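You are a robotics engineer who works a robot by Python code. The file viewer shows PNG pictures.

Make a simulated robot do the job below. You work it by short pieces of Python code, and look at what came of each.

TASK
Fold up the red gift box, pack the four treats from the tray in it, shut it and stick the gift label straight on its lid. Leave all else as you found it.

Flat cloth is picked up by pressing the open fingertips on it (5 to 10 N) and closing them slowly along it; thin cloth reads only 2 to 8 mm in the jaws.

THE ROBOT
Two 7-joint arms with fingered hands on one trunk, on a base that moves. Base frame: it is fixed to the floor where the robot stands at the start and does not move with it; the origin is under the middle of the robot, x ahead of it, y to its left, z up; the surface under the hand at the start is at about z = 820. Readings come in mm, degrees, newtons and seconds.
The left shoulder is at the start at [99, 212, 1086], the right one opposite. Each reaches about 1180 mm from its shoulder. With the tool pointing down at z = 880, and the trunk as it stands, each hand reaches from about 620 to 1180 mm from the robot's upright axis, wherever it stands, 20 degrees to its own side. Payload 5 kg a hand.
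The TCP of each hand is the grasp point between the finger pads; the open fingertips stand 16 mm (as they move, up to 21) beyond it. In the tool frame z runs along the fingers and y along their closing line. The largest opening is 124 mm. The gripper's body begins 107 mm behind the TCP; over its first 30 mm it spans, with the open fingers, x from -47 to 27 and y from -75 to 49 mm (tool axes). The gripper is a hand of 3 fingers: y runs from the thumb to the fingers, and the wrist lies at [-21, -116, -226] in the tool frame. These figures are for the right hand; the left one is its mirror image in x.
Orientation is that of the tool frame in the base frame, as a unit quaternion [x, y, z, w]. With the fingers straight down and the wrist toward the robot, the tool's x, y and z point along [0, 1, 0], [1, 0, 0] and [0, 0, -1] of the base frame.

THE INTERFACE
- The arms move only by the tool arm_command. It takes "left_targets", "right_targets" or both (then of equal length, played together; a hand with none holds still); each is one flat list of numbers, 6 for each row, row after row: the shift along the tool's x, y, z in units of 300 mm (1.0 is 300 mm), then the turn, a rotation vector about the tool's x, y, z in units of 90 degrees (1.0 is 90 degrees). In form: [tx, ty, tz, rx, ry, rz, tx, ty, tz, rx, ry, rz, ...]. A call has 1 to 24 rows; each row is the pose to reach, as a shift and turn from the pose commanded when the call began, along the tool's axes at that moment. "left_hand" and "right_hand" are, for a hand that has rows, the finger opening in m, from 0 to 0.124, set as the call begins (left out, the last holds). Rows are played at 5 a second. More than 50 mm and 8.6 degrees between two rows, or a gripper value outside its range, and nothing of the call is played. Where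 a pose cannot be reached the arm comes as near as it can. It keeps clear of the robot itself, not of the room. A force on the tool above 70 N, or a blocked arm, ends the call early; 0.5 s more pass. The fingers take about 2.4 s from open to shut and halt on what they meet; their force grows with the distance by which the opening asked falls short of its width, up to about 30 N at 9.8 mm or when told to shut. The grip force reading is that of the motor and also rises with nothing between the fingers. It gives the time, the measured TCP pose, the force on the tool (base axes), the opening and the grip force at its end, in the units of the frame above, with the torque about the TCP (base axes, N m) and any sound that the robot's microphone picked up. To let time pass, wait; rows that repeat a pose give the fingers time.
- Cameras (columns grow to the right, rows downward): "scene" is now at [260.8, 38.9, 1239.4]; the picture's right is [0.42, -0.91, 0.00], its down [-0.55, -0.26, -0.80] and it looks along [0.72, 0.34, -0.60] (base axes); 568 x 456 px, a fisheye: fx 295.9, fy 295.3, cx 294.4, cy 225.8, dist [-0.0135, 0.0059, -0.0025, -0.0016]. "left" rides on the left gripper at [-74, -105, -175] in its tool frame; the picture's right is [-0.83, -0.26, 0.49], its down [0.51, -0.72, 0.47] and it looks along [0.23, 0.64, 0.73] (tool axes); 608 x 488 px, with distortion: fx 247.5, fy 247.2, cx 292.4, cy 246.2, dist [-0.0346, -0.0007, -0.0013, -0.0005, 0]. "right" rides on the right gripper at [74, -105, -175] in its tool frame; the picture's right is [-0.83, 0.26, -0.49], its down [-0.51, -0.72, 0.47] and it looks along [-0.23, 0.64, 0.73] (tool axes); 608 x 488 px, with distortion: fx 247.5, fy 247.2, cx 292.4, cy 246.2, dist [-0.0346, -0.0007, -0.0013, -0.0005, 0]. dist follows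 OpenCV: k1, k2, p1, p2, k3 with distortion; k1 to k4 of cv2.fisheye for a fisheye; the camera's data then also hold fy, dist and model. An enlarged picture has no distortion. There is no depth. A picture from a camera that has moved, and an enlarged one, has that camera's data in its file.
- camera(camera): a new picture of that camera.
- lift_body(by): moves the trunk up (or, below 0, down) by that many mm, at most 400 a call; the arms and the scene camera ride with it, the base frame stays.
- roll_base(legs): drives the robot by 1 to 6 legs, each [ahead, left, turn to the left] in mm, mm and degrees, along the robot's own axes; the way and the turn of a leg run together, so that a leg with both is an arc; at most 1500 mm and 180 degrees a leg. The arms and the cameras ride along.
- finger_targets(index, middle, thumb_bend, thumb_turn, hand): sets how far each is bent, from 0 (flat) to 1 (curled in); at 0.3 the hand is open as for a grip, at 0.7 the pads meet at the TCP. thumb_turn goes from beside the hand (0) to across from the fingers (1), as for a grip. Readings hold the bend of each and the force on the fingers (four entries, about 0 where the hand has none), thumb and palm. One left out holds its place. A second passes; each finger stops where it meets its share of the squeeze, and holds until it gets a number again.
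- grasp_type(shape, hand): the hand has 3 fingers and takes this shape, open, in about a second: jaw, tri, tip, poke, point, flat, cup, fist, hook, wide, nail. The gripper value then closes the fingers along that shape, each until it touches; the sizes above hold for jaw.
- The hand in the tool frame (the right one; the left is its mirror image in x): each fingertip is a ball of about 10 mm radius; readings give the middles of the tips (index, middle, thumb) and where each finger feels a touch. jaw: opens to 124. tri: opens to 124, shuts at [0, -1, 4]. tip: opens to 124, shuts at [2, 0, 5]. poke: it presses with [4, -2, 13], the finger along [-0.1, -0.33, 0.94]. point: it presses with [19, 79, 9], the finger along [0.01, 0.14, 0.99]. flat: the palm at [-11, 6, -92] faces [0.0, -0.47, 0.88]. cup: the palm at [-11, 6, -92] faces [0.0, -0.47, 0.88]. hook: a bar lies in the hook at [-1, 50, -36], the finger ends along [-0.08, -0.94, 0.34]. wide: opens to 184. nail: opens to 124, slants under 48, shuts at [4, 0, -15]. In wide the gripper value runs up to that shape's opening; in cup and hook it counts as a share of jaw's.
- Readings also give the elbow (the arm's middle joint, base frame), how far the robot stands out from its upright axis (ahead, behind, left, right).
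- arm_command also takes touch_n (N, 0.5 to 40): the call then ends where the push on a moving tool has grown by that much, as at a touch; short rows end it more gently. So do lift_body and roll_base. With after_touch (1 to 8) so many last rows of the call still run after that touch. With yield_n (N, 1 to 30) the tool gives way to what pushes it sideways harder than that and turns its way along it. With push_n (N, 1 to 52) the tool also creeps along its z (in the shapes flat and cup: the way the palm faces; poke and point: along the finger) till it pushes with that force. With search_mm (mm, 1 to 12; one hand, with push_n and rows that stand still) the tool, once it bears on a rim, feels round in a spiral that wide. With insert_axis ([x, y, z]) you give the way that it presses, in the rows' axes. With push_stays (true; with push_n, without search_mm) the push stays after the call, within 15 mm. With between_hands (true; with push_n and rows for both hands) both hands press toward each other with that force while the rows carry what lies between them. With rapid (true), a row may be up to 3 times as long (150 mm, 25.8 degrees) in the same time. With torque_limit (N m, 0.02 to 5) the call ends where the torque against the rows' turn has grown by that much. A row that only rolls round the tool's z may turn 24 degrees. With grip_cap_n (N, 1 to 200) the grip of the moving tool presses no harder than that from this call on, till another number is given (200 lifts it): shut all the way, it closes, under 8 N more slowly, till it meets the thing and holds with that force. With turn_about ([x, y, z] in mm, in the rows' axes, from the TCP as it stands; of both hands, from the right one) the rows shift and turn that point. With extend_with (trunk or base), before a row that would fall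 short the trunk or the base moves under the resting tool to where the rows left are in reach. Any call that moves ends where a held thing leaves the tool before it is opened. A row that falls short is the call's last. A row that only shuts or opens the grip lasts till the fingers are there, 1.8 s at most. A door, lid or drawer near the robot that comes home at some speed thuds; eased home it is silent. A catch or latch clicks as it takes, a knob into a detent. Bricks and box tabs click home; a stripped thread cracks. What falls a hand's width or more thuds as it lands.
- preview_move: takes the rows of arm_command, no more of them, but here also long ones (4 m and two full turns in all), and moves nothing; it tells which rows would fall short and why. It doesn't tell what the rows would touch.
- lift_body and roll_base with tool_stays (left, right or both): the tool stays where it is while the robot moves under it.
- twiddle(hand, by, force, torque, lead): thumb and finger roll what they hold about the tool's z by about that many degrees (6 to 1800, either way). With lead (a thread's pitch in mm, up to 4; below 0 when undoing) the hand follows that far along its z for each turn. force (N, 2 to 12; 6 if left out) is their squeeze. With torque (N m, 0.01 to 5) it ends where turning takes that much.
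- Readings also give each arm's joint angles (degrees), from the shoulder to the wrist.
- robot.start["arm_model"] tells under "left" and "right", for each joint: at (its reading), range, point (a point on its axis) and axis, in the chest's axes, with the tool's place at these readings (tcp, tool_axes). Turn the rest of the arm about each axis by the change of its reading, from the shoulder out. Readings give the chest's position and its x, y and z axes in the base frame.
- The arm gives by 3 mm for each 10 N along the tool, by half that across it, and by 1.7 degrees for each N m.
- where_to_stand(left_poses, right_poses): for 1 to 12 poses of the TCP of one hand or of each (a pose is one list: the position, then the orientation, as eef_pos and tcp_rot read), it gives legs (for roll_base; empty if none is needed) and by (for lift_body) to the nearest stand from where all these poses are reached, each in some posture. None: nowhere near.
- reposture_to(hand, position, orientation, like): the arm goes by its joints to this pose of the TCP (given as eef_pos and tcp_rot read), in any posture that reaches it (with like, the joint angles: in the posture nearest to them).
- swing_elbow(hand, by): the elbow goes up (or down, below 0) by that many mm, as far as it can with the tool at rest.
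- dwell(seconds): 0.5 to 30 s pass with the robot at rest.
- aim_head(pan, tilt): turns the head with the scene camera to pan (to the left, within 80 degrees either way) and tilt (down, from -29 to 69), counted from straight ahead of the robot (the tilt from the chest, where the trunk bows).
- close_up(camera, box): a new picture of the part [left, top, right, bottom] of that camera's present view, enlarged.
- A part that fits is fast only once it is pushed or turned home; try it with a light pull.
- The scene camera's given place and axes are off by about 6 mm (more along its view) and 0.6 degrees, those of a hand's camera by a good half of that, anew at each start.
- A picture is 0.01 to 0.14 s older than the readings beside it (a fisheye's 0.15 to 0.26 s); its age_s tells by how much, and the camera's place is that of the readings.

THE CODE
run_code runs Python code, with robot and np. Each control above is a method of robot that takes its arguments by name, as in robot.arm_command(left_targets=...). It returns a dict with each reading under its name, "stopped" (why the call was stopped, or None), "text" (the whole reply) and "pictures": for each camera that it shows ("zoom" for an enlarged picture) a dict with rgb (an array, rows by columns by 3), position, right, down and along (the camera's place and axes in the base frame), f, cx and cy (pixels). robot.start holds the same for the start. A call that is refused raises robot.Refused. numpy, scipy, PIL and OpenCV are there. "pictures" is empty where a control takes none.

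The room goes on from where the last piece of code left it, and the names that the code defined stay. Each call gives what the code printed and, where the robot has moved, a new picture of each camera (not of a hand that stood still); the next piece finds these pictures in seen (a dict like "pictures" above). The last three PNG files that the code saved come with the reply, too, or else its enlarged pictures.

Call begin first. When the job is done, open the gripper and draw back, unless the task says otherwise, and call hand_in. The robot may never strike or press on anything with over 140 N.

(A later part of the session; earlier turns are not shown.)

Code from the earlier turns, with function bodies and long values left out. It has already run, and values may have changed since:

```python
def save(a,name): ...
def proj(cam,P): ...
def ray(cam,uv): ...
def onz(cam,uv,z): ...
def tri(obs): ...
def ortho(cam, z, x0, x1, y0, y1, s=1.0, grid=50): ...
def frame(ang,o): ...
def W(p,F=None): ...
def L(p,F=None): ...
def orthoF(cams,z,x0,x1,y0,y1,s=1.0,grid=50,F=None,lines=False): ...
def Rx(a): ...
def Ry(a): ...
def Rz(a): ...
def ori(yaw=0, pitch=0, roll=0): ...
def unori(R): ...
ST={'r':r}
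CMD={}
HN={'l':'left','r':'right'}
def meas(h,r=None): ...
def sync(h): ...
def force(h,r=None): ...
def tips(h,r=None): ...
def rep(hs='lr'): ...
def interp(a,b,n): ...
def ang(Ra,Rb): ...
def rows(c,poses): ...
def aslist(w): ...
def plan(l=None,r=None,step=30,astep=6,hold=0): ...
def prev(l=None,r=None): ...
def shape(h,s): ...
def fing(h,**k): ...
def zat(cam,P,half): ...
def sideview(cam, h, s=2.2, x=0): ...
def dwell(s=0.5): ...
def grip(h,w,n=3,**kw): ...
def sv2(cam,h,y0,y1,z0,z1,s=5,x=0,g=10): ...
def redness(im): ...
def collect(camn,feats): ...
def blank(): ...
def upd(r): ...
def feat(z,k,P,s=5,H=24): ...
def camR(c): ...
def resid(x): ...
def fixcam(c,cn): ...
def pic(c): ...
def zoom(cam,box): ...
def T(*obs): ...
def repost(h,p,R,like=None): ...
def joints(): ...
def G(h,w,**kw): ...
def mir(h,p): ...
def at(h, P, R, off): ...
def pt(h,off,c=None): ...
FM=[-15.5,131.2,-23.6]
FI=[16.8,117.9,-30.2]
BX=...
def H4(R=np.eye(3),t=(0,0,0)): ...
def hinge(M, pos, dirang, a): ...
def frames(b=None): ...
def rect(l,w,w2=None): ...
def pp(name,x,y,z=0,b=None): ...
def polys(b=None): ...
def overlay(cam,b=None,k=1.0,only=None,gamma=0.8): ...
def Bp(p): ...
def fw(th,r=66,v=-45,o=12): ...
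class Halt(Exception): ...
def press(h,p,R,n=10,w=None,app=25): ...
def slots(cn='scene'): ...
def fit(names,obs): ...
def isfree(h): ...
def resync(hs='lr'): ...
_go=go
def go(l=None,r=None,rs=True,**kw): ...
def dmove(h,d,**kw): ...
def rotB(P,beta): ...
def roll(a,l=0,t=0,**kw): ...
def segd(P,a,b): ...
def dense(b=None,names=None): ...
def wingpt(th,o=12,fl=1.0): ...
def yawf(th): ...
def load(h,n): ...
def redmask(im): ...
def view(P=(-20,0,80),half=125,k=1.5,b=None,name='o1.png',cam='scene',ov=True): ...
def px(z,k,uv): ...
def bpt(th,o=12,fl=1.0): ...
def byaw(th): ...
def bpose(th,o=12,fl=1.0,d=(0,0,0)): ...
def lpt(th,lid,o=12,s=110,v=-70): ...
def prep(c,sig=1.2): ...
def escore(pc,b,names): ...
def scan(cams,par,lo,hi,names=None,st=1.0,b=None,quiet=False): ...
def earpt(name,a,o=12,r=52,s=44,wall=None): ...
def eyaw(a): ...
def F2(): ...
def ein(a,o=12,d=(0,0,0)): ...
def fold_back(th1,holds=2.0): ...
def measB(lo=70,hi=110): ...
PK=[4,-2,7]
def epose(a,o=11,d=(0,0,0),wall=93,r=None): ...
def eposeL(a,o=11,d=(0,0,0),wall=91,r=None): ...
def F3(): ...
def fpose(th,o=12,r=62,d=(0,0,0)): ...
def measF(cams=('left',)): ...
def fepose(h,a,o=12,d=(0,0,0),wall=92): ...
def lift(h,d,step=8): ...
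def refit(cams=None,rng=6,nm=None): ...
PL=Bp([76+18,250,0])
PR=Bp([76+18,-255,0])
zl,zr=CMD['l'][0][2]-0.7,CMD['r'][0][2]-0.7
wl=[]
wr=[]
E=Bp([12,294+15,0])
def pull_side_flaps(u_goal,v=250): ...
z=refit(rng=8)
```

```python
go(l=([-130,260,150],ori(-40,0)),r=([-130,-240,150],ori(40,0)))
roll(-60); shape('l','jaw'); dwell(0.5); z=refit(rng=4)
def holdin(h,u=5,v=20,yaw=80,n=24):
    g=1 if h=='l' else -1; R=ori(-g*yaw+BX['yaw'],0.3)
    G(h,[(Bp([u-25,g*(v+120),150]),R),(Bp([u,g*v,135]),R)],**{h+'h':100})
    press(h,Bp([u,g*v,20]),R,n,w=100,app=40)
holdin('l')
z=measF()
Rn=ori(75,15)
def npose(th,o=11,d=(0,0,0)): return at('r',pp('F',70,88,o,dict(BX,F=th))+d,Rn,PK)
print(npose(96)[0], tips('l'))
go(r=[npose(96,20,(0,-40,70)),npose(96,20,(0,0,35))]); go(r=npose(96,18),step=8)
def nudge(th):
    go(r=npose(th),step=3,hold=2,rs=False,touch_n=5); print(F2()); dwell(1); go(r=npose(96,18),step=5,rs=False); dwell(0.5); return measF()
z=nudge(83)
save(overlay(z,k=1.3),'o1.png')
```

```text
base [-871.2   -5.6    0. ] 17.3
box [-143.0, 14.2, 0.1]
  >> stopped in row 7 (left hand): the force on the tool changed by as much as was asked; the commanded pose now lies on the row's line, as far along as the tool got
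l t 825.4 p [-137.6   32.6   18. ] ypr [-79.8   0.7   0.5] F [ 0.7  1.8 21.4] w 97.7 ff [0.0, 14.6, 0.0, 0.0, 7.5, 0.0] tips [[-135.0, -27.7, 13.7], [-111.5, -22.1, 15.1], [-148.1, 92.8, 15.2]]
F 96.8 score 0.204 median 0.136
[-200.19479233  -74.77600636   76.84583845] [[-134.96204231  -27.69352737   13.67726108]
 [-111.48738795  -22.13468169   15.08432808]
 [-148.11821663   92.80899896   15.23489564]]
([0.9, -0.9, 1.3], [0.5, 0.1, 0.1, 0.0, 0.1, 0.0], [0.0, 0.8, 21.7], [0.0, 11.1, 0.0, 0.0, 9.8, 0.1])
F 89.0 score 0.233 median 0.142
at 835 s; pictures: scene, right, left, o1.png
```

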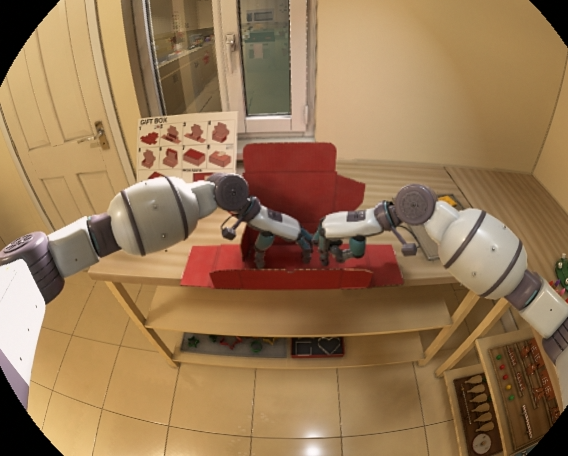

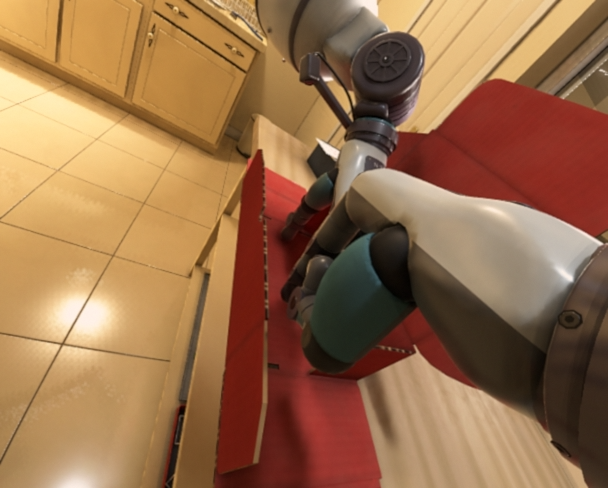

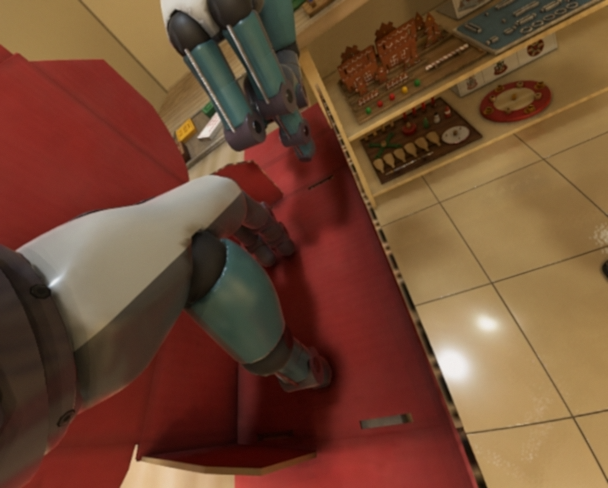

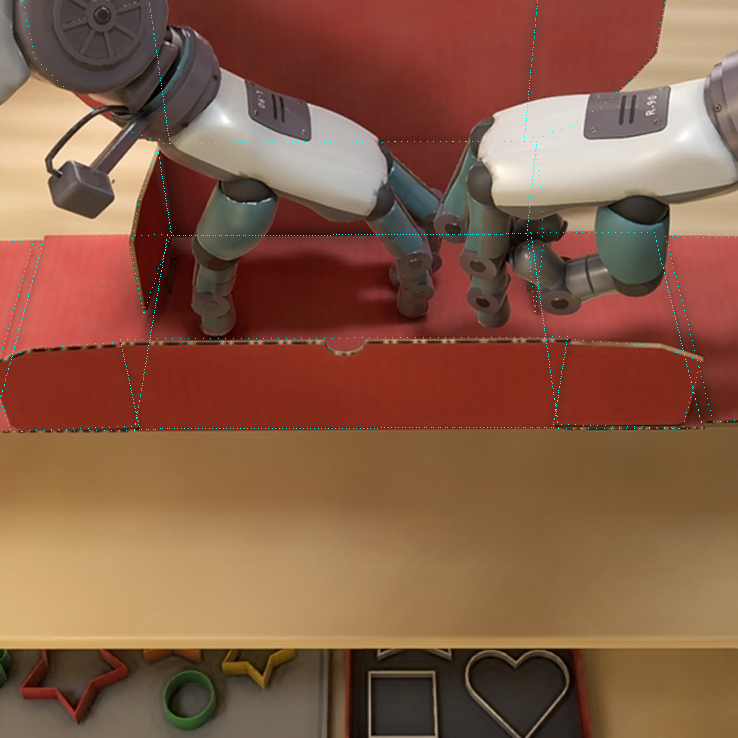

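```python
lift('r',[0,-10,50]); go(r=([-260,-260,130],ori(50,5))); shape('r','flat'); dwell(1)
def gg(h,w,lim=3.0,**kw):
    kw.setdefault('step',5); kw.setdefault('hold',1)
    res=go(**{h:w},rs=False,touch_n=lim,**kw)
    f=ST['r'][HN[h]+'_finger forces']; print('  ',f,force(h).round(1))
    if res['stopped']: raise Halt('guard')
    return res
def fepose(h,a,o=12,d=(0,0,0),wall=91):
    nm='FR' if h=='r' else 'FL'; g=1 if h=='r' else -1
    return at(h,earpt(nm,a,o,r=np.interp(a,[0,115],[57,62]),s=21,wall=wall)+np.array(d)*[1,g,1],ori(g*np.interp(a,[0,110],[48,75])+BX['yaw'],0),FM)
go(r=[fepose('r',0,40,(0,-10,50)),fepose('r',0,24)],step=15)
for seg in ((0,10,20),(35,50,65),(80,90),(100,108,113)): gg('r',[fepose('r',a) for a in seg])
dwell(2); z=measF(); c1=pic('left'); b=dict(BX); scan([z,c1],'FR',90,135,b=b); save(overlay(z,b,k=1.4),'o1.png')
```

```text
[0.0, 1.4, 0.0, 0.0, 0.1, 0.1] [-1.7 -1.4 -0.2]
   [0.1, 1.1, 0.0, 0.0, 0.0, 0.1] [ 0.4 -0.2 -0.3]
   [0.4, 0.7, 0.0, 0.0, 0.1, 0.0] [ 0.3 -0.4 -0.5]
   [2.0, 0.0, 0.0, 0.0, 0.1, 0.0] [ 0.9 -2.4 -0.2]
F 88.0 score 0.257 median 0.163
FR 131.5 score 0.22 median 0.162
at 856 s; pictures: scene, right, o1.png
```

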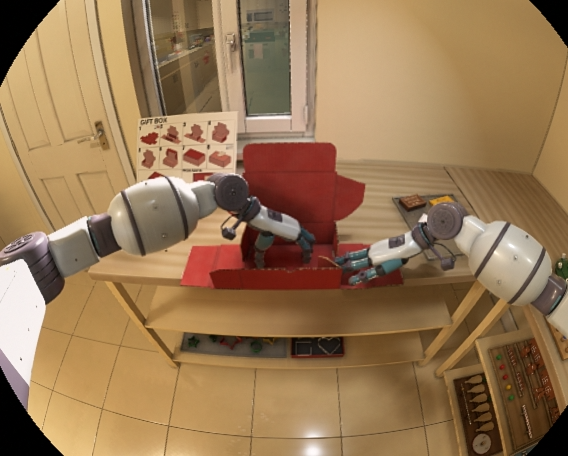

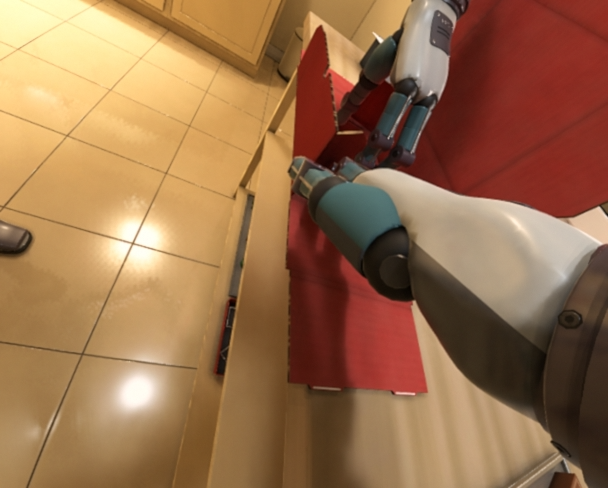

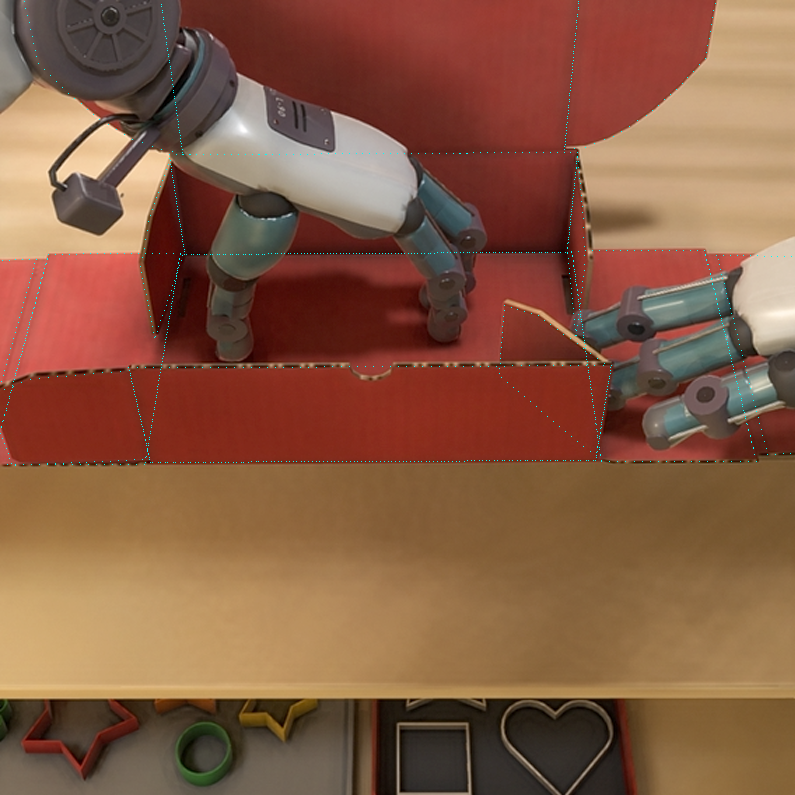

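```python
dmove('r',[2,-36,0],step=4); dmove('r',[0,-20,60],step=12); dwell(1)
z=measF(); c1=pic('left'); scan([z,c1],'FR',70,125); scan([z,c1],'BR',70,110); save(overlay(z,k=1.3),'o1.png')
```

```text
F 87.0 score 0.225 median 0.135
FR 99.0 score 0.205 median 0.126
BR 87.2 score 0.184 median 0.135
at 861 s; pictures: scene, right, o1.png
```

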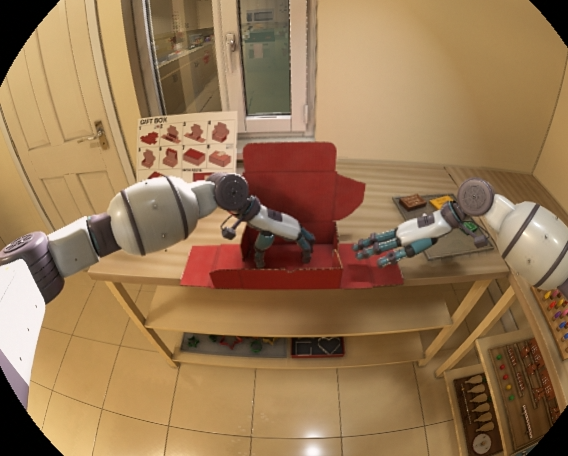

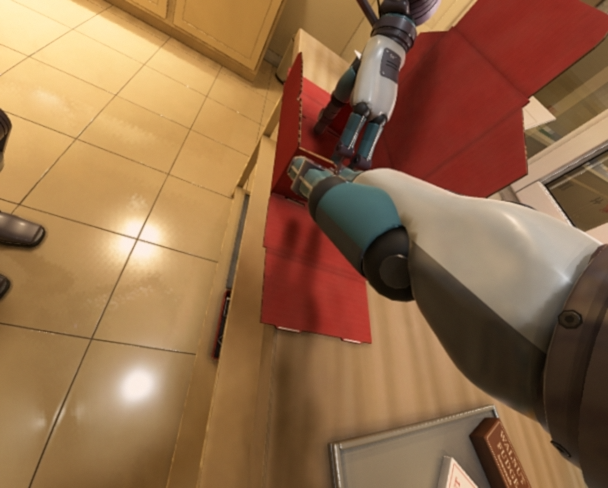

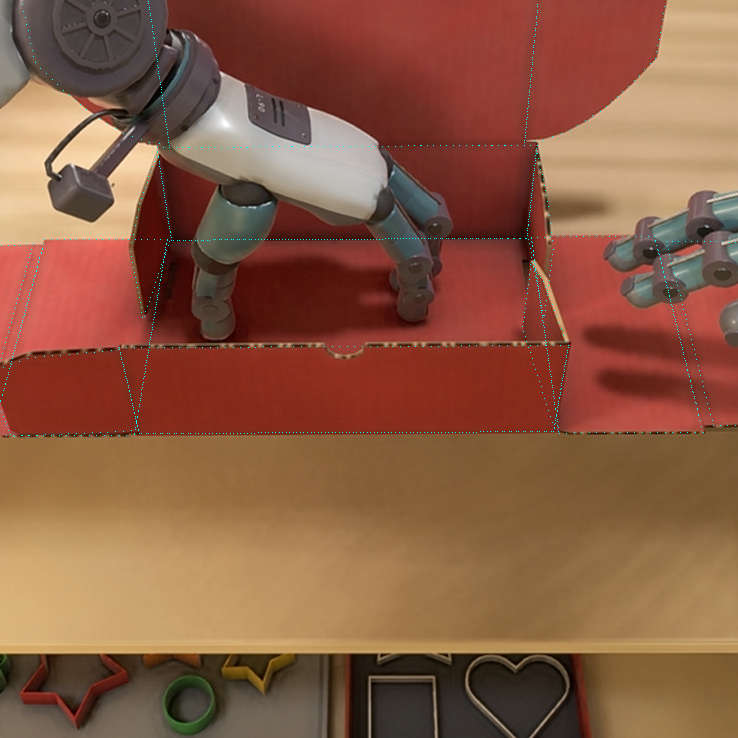

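```python
go(r=([-170,-200,140],ori(80,0))); shape('r','poke'); dwell(1)
Rn=ori(82,-3)
def hk(nm,a,o=11,d=(0,0,0),h='r',r=50,s=64):
    sg=1 if nm in('BR','FL') else -1
    return at(h,pp(nm,r,sg*s,o,dict(BX,**{nm:a}))+d,Rn if h=='r' else ori(-82,-3),PK)
def ears(cams):
    cs=[zat('scene',Bp([0,0,40]),70)]+[zat(c,Bp([0,-120 if c=='right' else 120,40]),110) for c in cams]
    for n in ('FR','BR','FL','BL'):
        if BX[n]>50: scan(cs,n,BX[n]-25,BX[n]+12)
    return cs
BX['BR']=91
go(r=hk('FR',99,18,(0,0,35))); go(r=hk('FR',99,17),step=8)
gg('r',hk('FR',72),step=3); dwell(1); go(r=hk('FR',99,15),step=5,rs=False); dwell(0.5)
go(r=hk('BR',92,17),step=6,rs=False); gg('r',hk('BR',77),step=3); dwell(1); go(r=hk('BR',92,15),step=5,rs=False)
lift('r',[0,0,45]); go(r=(Bp([0,-190,130]),ori(80,0))); dwell(0.5)
z=measF(); measB(); cs=ears(['right']); save(np.hstack([overlay(cs[0])[:486],overlay(cs[1])[:486]]),'o1.png')
```

```text
[0.2, 0.1, 0.0, 0.0, 0.0, 0.1] [-0.5  0.1 -0.4]
   [0.1, 0.0, 0.0, 0.0, 0.0, 0.1] [-0.3  0.7  0.2]
F 87.8 score 0.248 median 0.149
LID -0.8 score 0.069 median 0.049
B 88.0 score 0.072 median 0.061
FR 83.8 score 0.192 median 0.095
BR 83.0 score 0.179 median 0.131
BL 85.2 score 0.153 median 0.085
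at 883 s; pictures: scene, right, o1.png
```

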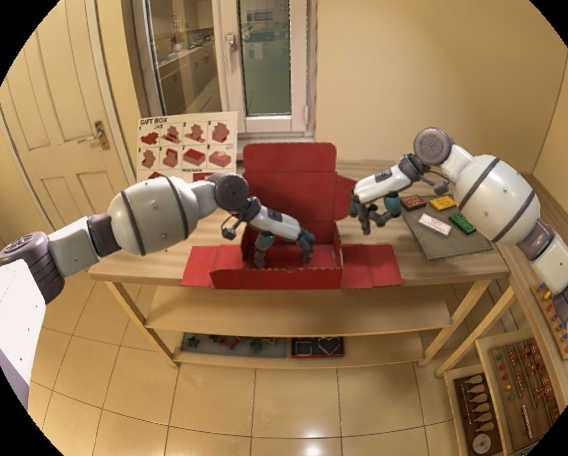

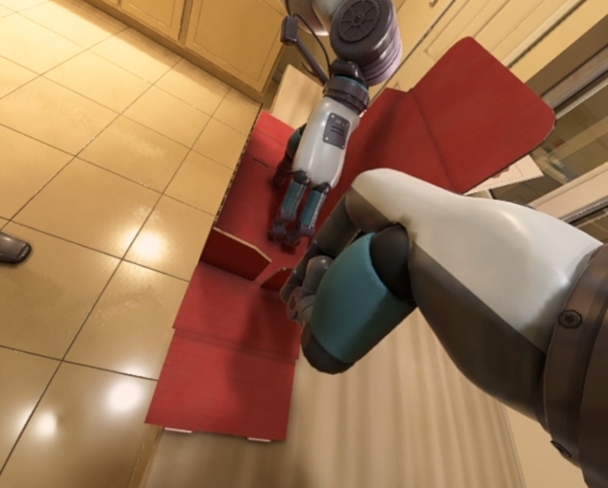

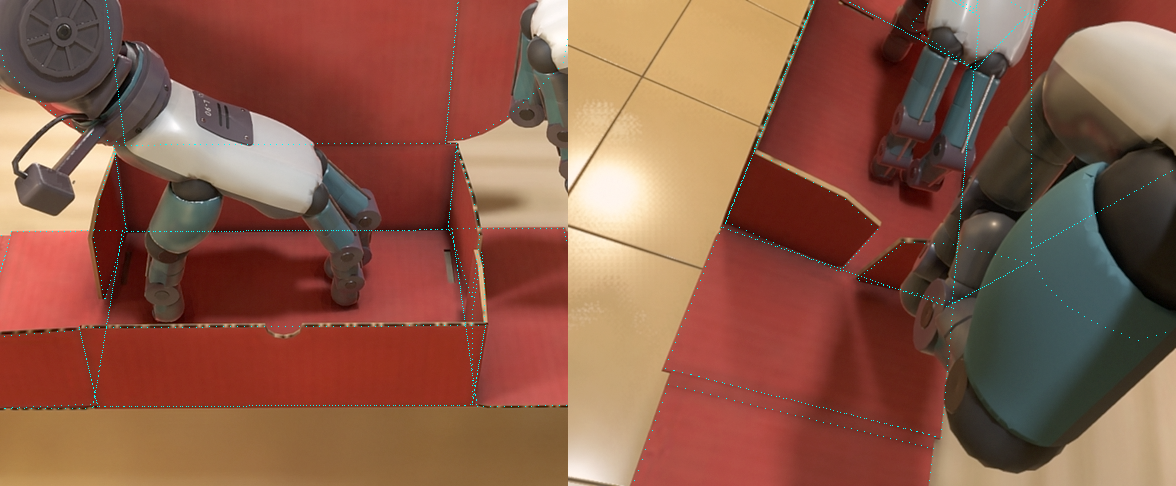

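```python
go(r=([-170,-230,170],ori(70,0)))
lift('l',[0,0,20],5); lift('l',[0,0,100],12); go(l=([-230,250,150],ori(-55,5)))
shape('l','flat'); shape('r','jaw'); dwell(1)
def holdin(h,u=3,v=45,yaw=80,n=22,w=56):
    g=1 if h=='l' else -1; R=ori(-g*yaw+BX['yaw'],0.6)
    G(h,[(Bp([u-25,g*(v+100),150]),R),(Bp([u,g*v,135]),R)],**{h+'h':w}); dwell(0.5)
    press(h,Bp([u,g*v,21]),R,n,app=40)
holdin('r'); z=refit(rng=4,nm=['SL','IL','F','B','LID','WL','TK']); z=measF(('right',))
go(l=[fepose('l',0,40,(0,-10,50)),fepose('l',0,24)],step=15)
for seg in ((0,10,20),(35,50,65),(80,90),(98,103)): gg('l',[fepose('l',a) for a in seg])
dwell(2); z=measF(('right',)); c1=pic('right'); b=dict(BX); scan([z,c1],'FL',90,135,b=b); save(overlay(z,b,k=1.4),'o1.png')
```

```text
>> stopped in row 6 (right hand): the force on the tool changed by as much as was asked; the commanded pose now lies on the row's line, as far along as the tool got
r t 901.7 p [-138.8  -28.8   19.3] ypr [79.9  0.2 -0. ] F [ 0.9  0.  21.3] w 56.3 ff [8.0, 0.1, 0.1, 0.0, 12.8, 0.0] tips [[-140.6, 9.2, 14.9], [-117.6, 5.6, 16.0], [-146.0, -68.0, 14.8]]
box [-143.2, 15.0, -0.2]
F 87.0 score 0.218 median 0.123
  resync l [-2.7  1.   1.7] 0.2
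   [0.0, 1.1, 0.0, 0.1, 0.0, 0.1] [-1.2  0.7 -0.4]
   [0.0, 0.9, 0.0, 0.0, 0.1, 0.0] [-0.1  1.3  0.9]
   [0.1, 0.8, 0.0, 0.1, 0.0, 0.1] [-0.1  1.   0.7]
   [1.5, 0.1, 0.0, 0.0, 0.0, 0.0] [ 0.9  1.9 -1.2]
F 91.0 score 0.263 median 0.165
FL 110.8 score 0.221 median 0.155
at 919 s; pictures: scene, right, left, o1.png
```

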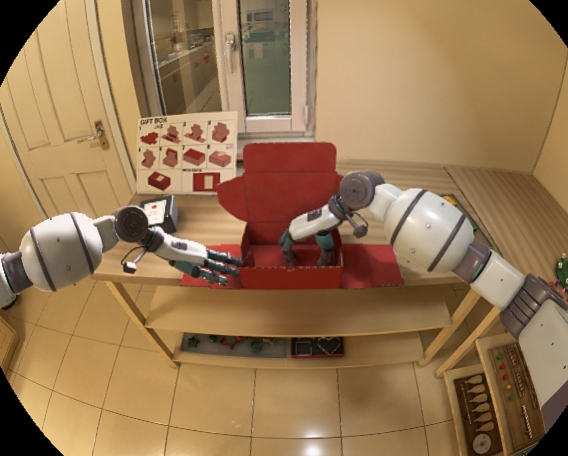

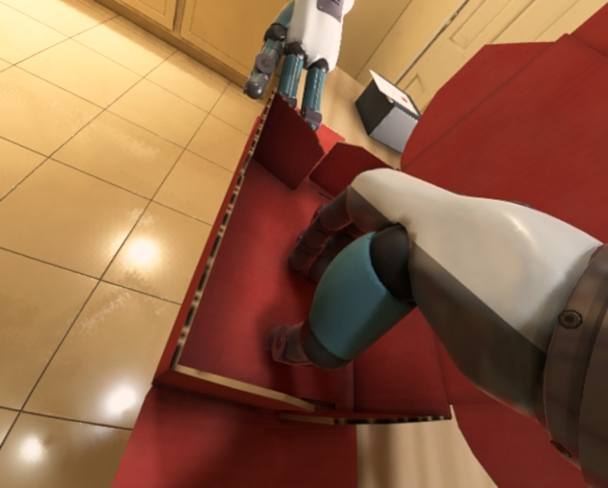

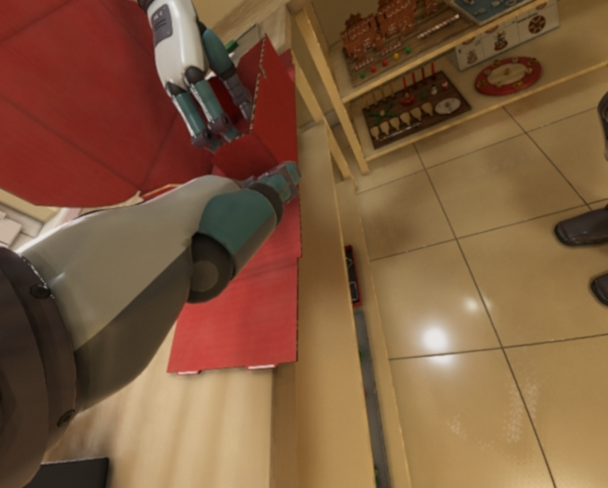

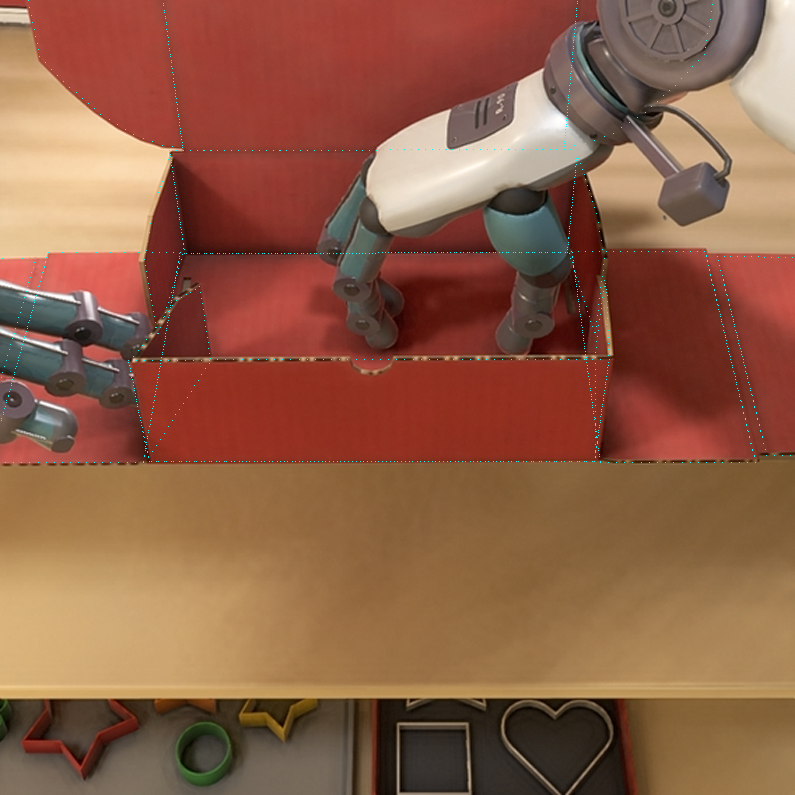

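```python
dmove('l',[0,-1.5,0],hold=6); dmove('l',[0,36,0],step=4); dmove('l',[-10,20,50],step=12); dwell(1)
z=measF(('right',)); measB(); BX['FL']=90; cs=ears(['right'])
def sidept(s,th,phi,r,u=0,o=12):
    b=dict(BX,**{'S'+s:th,'T'+s:phi/2,'I'+s:phi/2}); return pp('I'+s,r,-u if s=='L' else u,-o,b)
Rs=ori(-45,15)
P=sidept('L',0,0,22,u=-70,o=22); print(P,[sidept('L',t,5,22,u=-68).round() for t in (10,30,52)])
print(prev(l=[at('l',P+[-40,25,60],Rs,FM),at('l',P+[-35,25,0],Rs,FM),at('l',P,Rs,FM)]+[at('l',sidept('L',t,5,22,u=-68),Rs,FM) for t in (10,30,52)]))
save(overlay(cs[0],k=1.3),'o1.png')
```

```text
F 90.8 score 0.248 median 0.159
LID -1.0 score 0.071 median 0.048
B 90.0 score 0.075 median 0.058
FR 82.8 score 0.139 median 0.086
BR 83.0 score 0.227 median 0.133
FL 86.2 score 0.068 median 0.042
BL 85.5 score 0.114 median 0.063
[-212.56320864  251.20262299  -20.9       ] [array([-211.,  252.,   11.]), array([-211.,  242.,   49.]), array([-211.,  216.,   85.])]
every row is in reach
left fingertips at the last pose, as now bent (base frame): [[574.0, 190.0, 906.0], [600.0, 212.0, 903.0], [509.0, 185.0, 920.0]]
at 925 s; pictures: scene, left, o1.png
```

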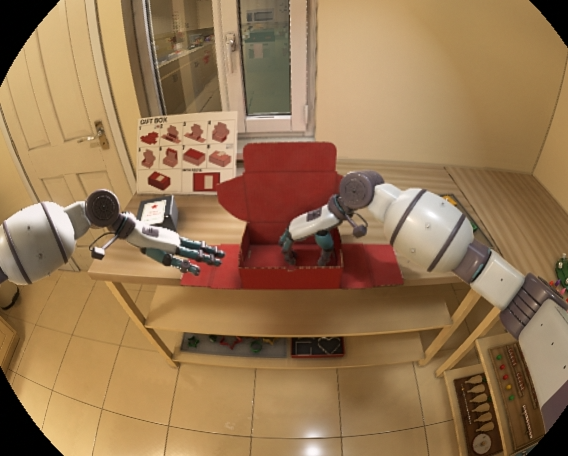

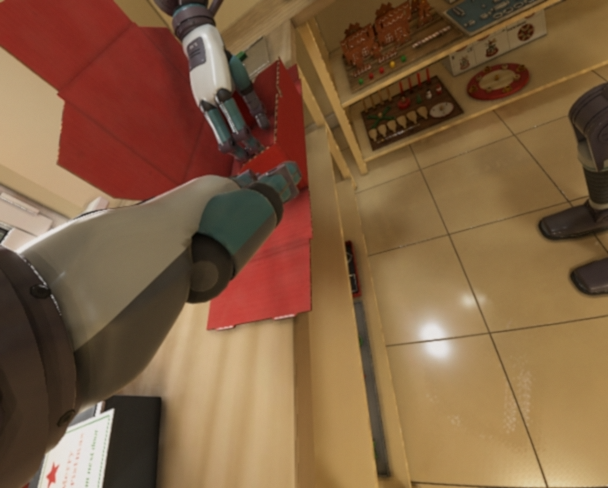

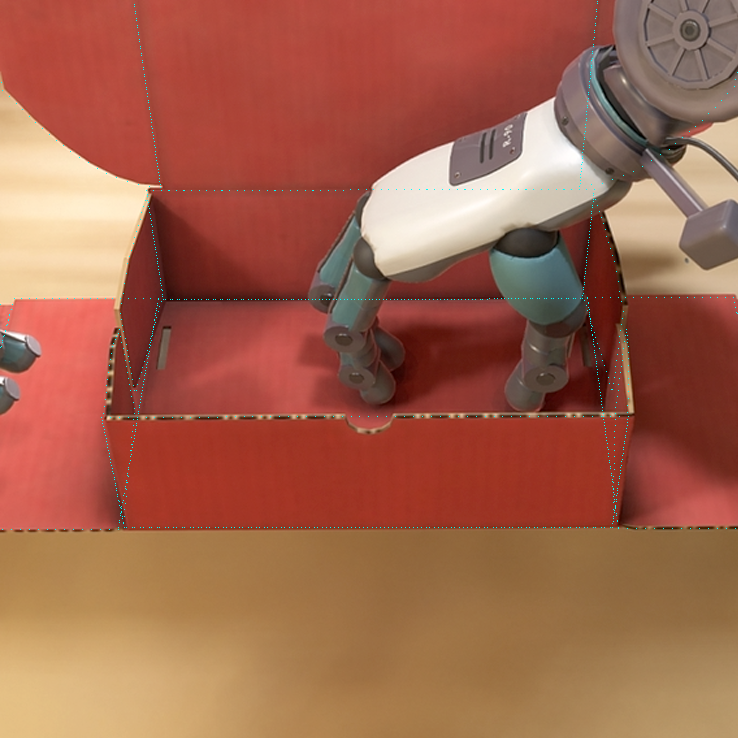

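```python
Rn=ori(-88,0)
def nf(th,o=11,d=(0,0,0)): return at('l',pp('F',72,-80,o,dict(BX,F=th))+d,Rn,FI)
go(l=nf(91,18,(0,20,45))); go(l=nf(91,17),step=8); gg('l',nf(83),step=2); dwell(1); go(l=nf(91,17),step=4,rs=False); dwell(0.5); z=measF(('right',))
Rb=ori(-50,0)
def nb(th,o=11,d=(0,0,0)): return at('l',pp('B',76,80,o,dict(BX,B=th))+d,Rb,FM)
go(l=[nf(91,17,(10,10,35)),nb(90,24,(0,10,25))],step=15); go(l=nb(90,18),step=6); gg('l',nb(84.5),step=2); dwell(1); go(l=nb(90,22),step=4,rs=False); go(l=nb(90,60,(0,70,60)),step=15); dwell(0.5)
z=measB(); z2=zat('scene',Bp([0,0,40]),70); scan([z2,pic('right')],'F',80,95,names=['F']); save(overlay(z,k=1.3),'o1.png')
```

```text
resync l [ 2.1 -2.4 -1.2] 0.4
   [0.6, 0.0, 0.0, 0.0, 0.0, 0.0] [ 0.5 -1.1 -0.1]
F 86.8 score 0.257 median 0.169
   [0.1, 0.4, 0.1, 0.1, 0.0, 0.0] [ 0.1  0.2 -0.1]
LID -1.2 score 0.07 median 0.051
B 84.5 score 0.074 median 0.066
F 86.8 score 0.244 median 0.164
at 945 s; pictures: scene, left, o1.png
```

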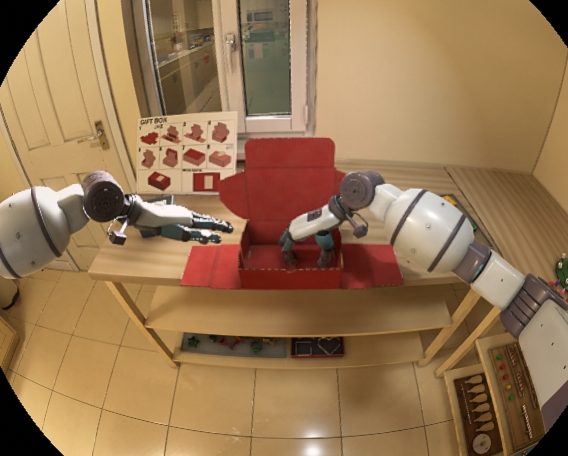

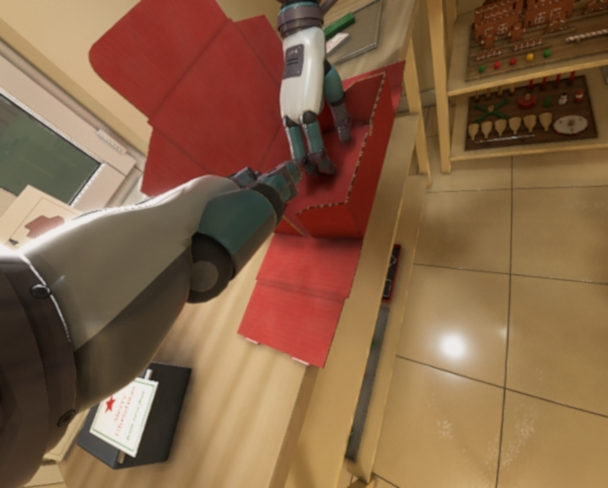

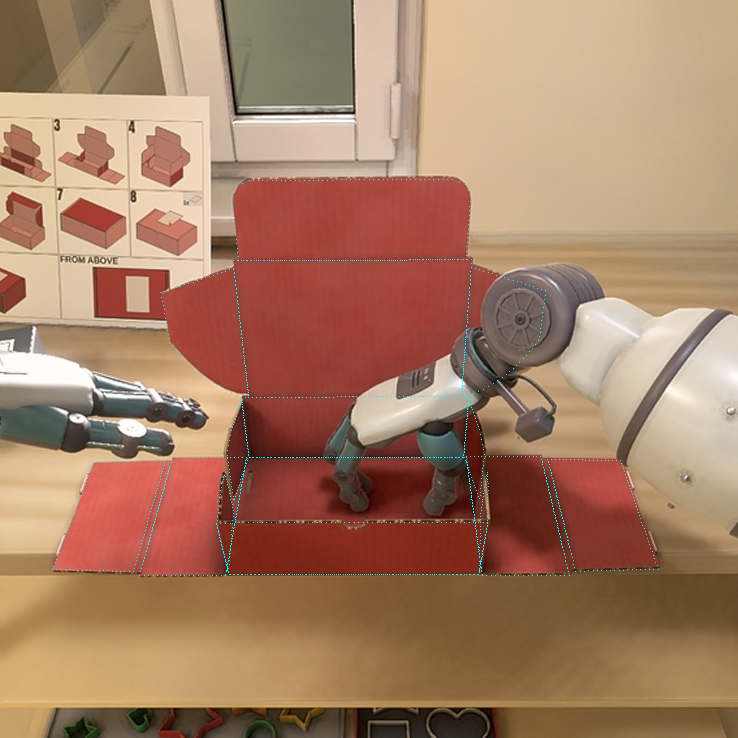

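```python
P=sidept('L',0,0,22,u=-71,o=22)
go(l=[at('l',P+[-45,30,130],Rs,FM),at('l',P+[-40,28,0],Rs,FM)],step=25); gg('l',at('l',P,Rs,FM),step=5)
gg('l',at('l',P+[0,0,30],Rs,FM),step=4,lim=4)
for t in (20,35,54): gg('l',at('l',sidept('L',t,5,22,u=-66),Rs,FM),step=5,lim=4)
dwell(1); z=zat('scene',Bp([0,150,60]),85); b=dict(BX,SL=54,TL=2,IL=2); scan([z],'SL',35,70,b=b); save(overlay(z,b,k=1.3),'o1.png')
```

```text
[0.0, 0.0, 0.0, 0.0, 0.0, 0.0] [-0.1 -0.2 -0.2]
   [0.0, 2.1, 0.1, 0.1, 0.1, 0.0] [-0.8  0.6 -0.4]
   [0.1, 2.1, 0.1, 0.0, 0.0, 0.0] [-1.7 -0.2 -0.5]
   [0.0, 1.1, 0.0, 0.0, 0.1, 0.0] [-1.1  1.1 -0.3]
   [0.0, 1.2, 0.1, 0.0, 0.1, 0.0] [ 0.1  0.6 -1. ]
SL 55.5 score 0.079 median 0.028
at 960 s; pictures: scene, left, o1.png
```

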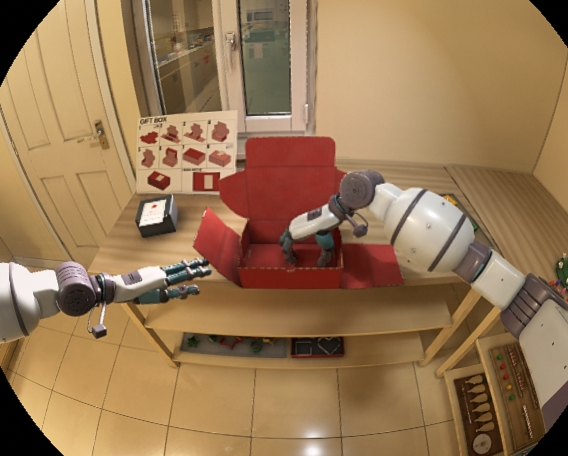

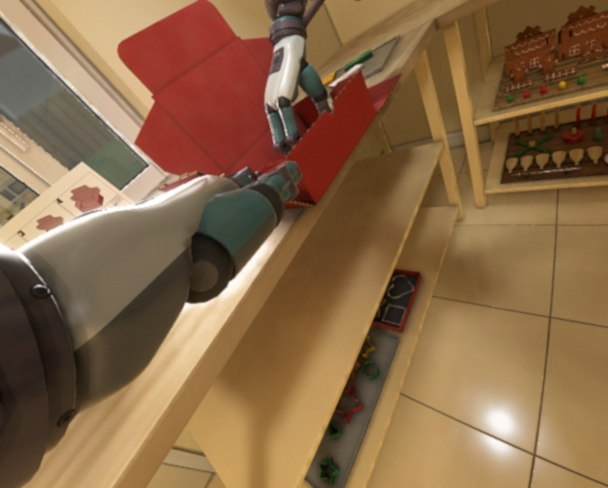

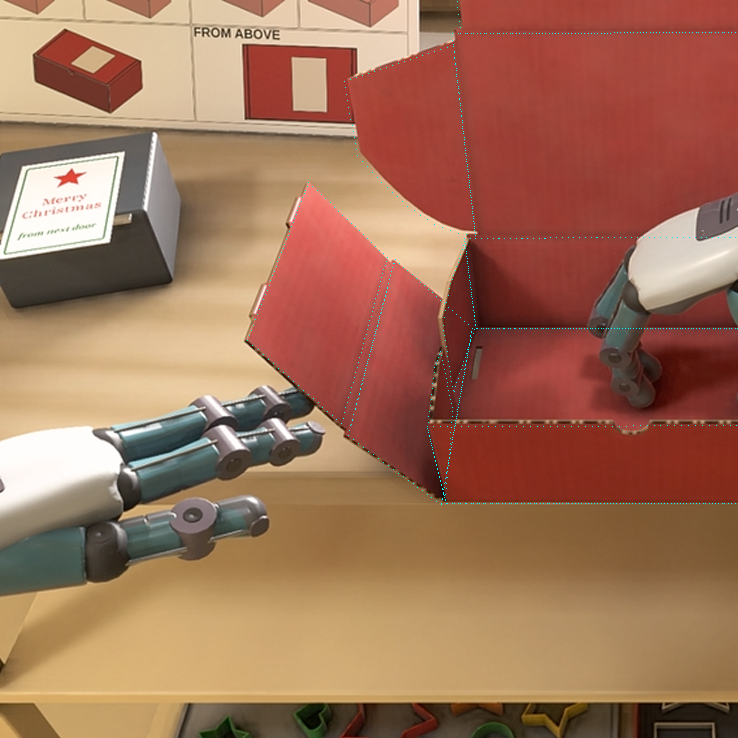

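```python
def spose(h,th,phi,r=48,u=14,yaw=85,pitch=10,o=13,d=(0,0,0)):
    s,g=('L',-1) if h=='l' else ('R',1)
    return at(h,sidept(s,th,phi,r,u,o)+np.array(d)*[1,g,1],ori(g*yaw+BX['yaw'],pitch),FM)
gg('l',[spose('l',62,6,30,-45,60,14),spose('l',70,8,40,-15,75,12),spose('l',78,10,48,14)],step=6,lim=4)
gg('l',[spose('l',85,13),spose('l',90,18)],step=4,lim=4)
z=zat('scene',Bp([0,100,80]),80); b=dict(BX,SL=90,TL=9,IL=9); scan([z],'SL',75,100,names=['SL'],b=b); scan([z],'IL',-10,40,b=b); c2=pic('right')
save(overlay(z,b,k=1.3),'o1.png')
```

```text
[0.0, 0.5, 0.0, 0.0, 0.0, 0.0] [ 0.4  0.6 -0.3]
   [0.0, 1.2, 0.0, 0.0, 0.1, 0.0] [-0.6  1.7 -0.1]
SL 92.5 score 0.091 median 0.062
IL 0.2 score 0.13 median 0.059
at 972 s; pictures: scene, left, o1.png
```

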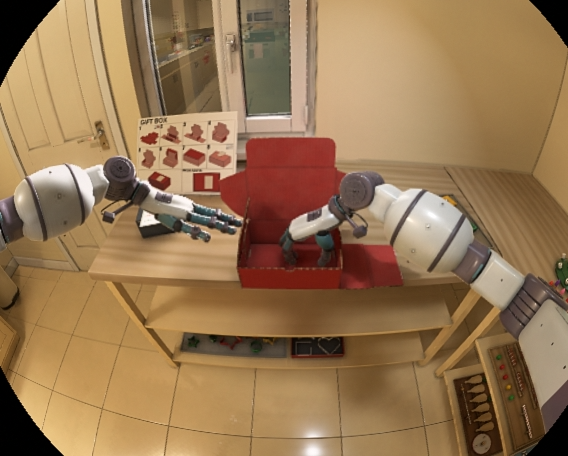

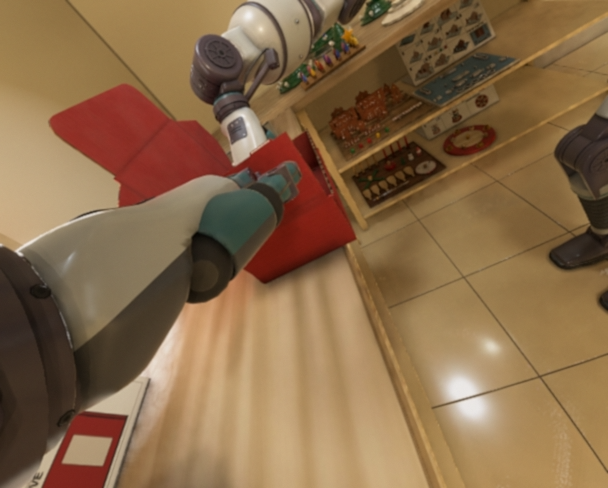

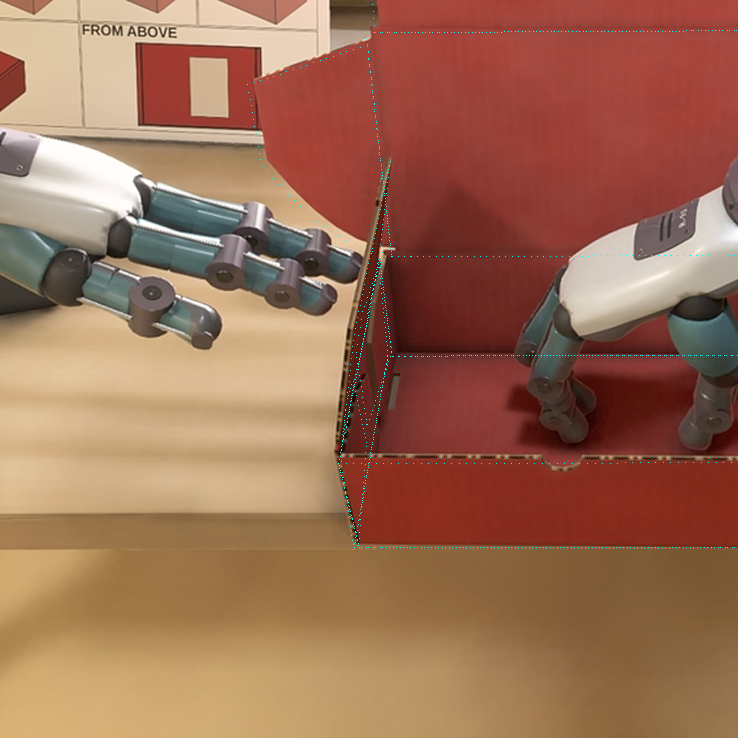

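```python
z=refit(rng=3,nm=['SR','IR','F']); z=measB(65,95); c2=zat('right',Bp([30,120,60]),90); save(overlay(z,dict(BX,SL=91,TL=6,IL=5),k=1.3),'o1.png'); save(overlay(c2,dict(BX,SL=91,TL=6,IL=5),k=1.3),'o2.png')
```

```text
box [-140.8, 13.0, -0.7]
LID -1.2 score 0.074 median 0.053
B 84.5 score 0.078 median 0.069
at 972 s; pictures: o1.png, o2.png
```

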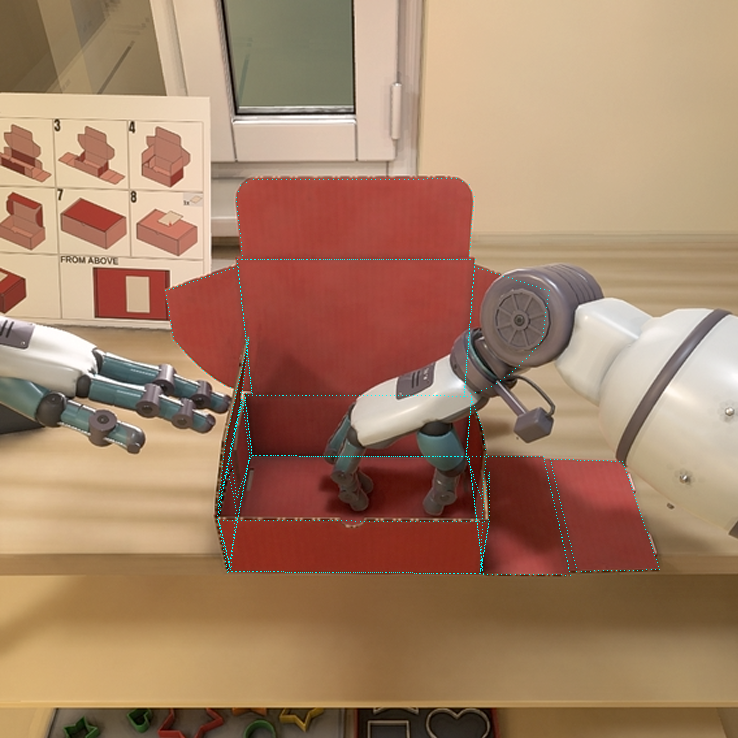

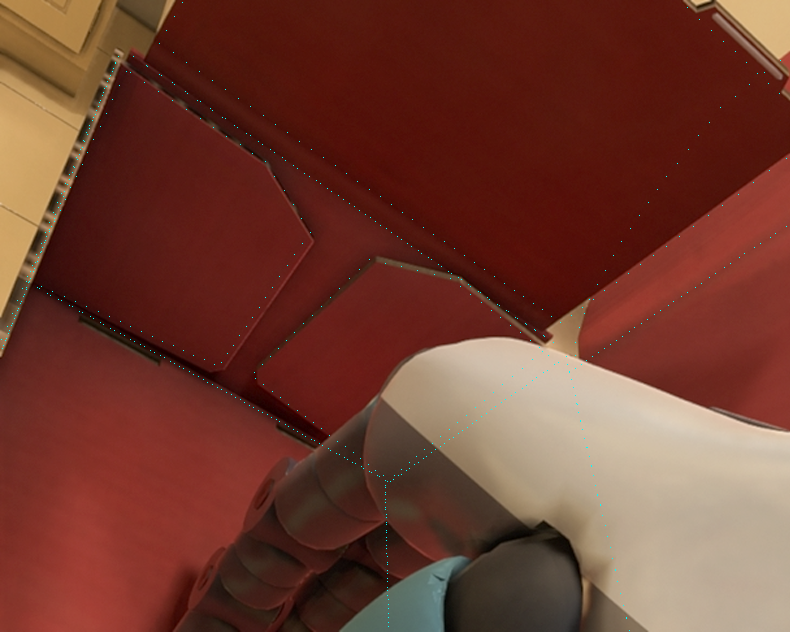

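```python
def rp(h,phi,**k): return spose(h,90,phi,r=np.interp(phi,[18,60],[48,55]),pitch=np.interp(phi,[18,80],[10,-5]),o=np.interp(phi,[18,90],[13,11]),**k)
def measS(s,cams=None,lo=0,hi=180,b=None):
    g=1 if s=='L' else -1; b=b if b is not None else BX
    cs=[zat('scene',Bp([0,g*85,70]),70)]+[zat(c,Bp([0,g*95,60]),100) for c in (cams or [])]
    pc=[prep(c,1.6) for c in cs]; best=(-1,)
    for th in np.arange(56,98,2.):
        for phi in np.arange(lo,hi,3.):
            bb=dict(b,**{'S'+s:th,'T'+s:min(phi*0.6,90),'I'+s:phi-min(phi*0.6,90)}); sc=escore(pc,bb,['S'+s,'I'+s])
            if sc>best[0]: best=(sc,th,phi,bb)
    b.update(best[3]); print('side',s,'wall',best[1],'phi',best[2],round(best[0],3)); return cs
for seg in ((30,45),(60,75),(85,95)): gg('l',[rp('l',p) for p in seg],step=4,lim=4.5)
b=dict(BX); cs=measS('L',['right'],70,125,b); save(np.hstack([overlay(cs[0],b)[:486],overlay(cs[1],b)[:486]]),'o1.png')
```

```text
[0.0, 2.1, 0.0, 0.0, 0.0, 0.0] [0.6 2.3 1.4]
   [0.0, 2.3, 0.0, 0.0, 0.0, 0.0] [0.7 1.6 1.7]
   [0.1, 1.9, 0.0, 0.0, 0.0, 0.0] [-0.1  0.3  2.2]
side L wall 90.0 phi 91.0 0.151
at 977 s; pictures: scene, left, o1.png
```

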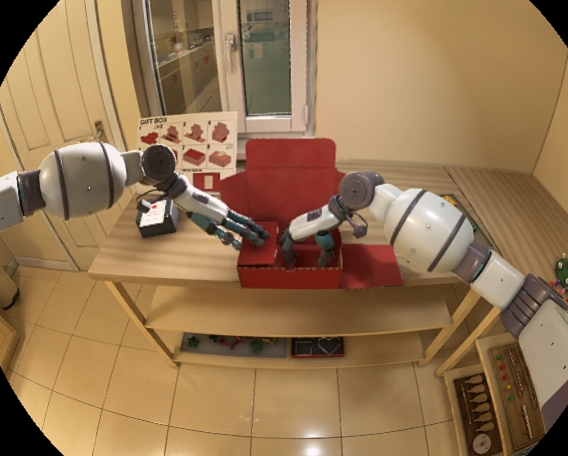

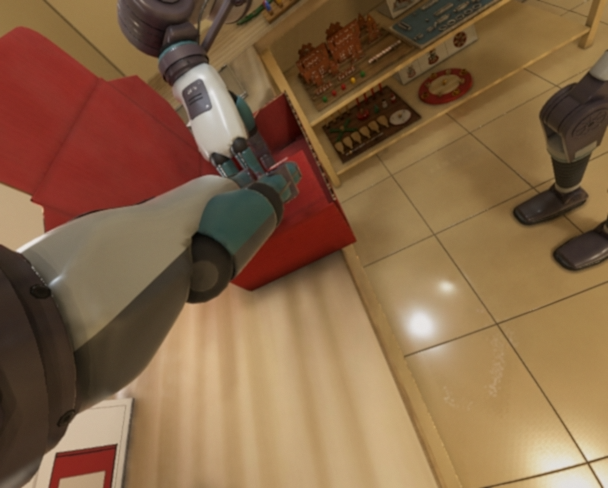

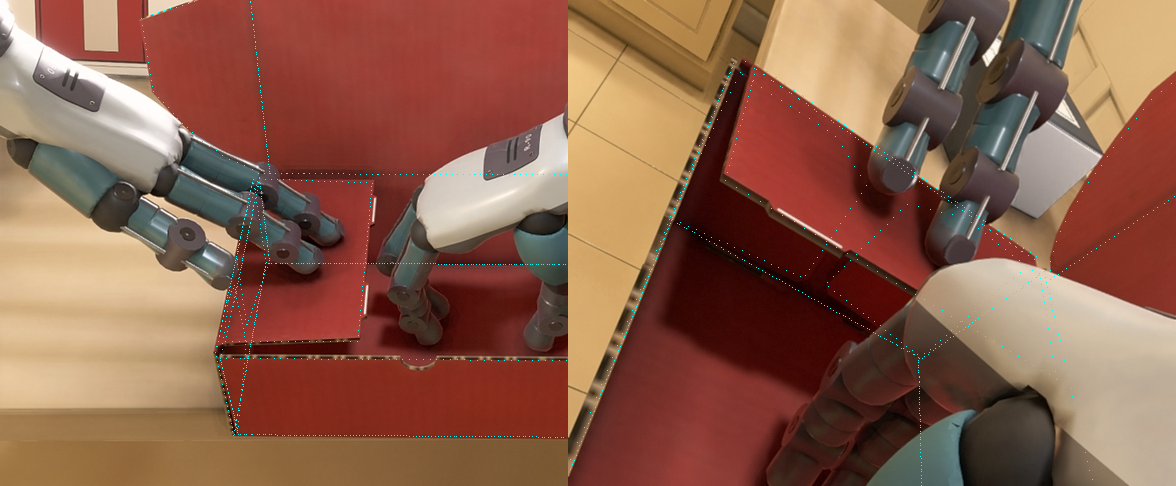

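```python
gg('l',[spose('l',90,108,r=56,pitch=-10,o=10),spose('l',90,122,r=57,pitch=-15,o=10)],step=4,lim=4.5); dwell(2)
b=dict(BX); cs=measS('L',['right'],100,140,b); a=overlay(cs[1],b)
go(l=[spose('l',90,100,r=55,pitch=-8),spose('l',85,75,r=52,pitch=0),spose('l',75,60,r=50,pitch=5,o=25)],step=6,rs=False)
go(l=(CMD['l'][0]+[0,40,40],None),step=15); dwell(1)
cs=measS('L',['right'],50,125); save(np.hstack([overlay(cs[0])[:486],a[:486]]),'o1.png')
```

```text
[0.0, 2.1, 0.0, 0.0, 0.0, 0.1] [-0.  -1.1  1.9]
side L wall 86.0 phi 139.0 0.13
side L wall 66.0 phi 83.0 0.175
at 986 s; pictures: scene, left, o1.png
```

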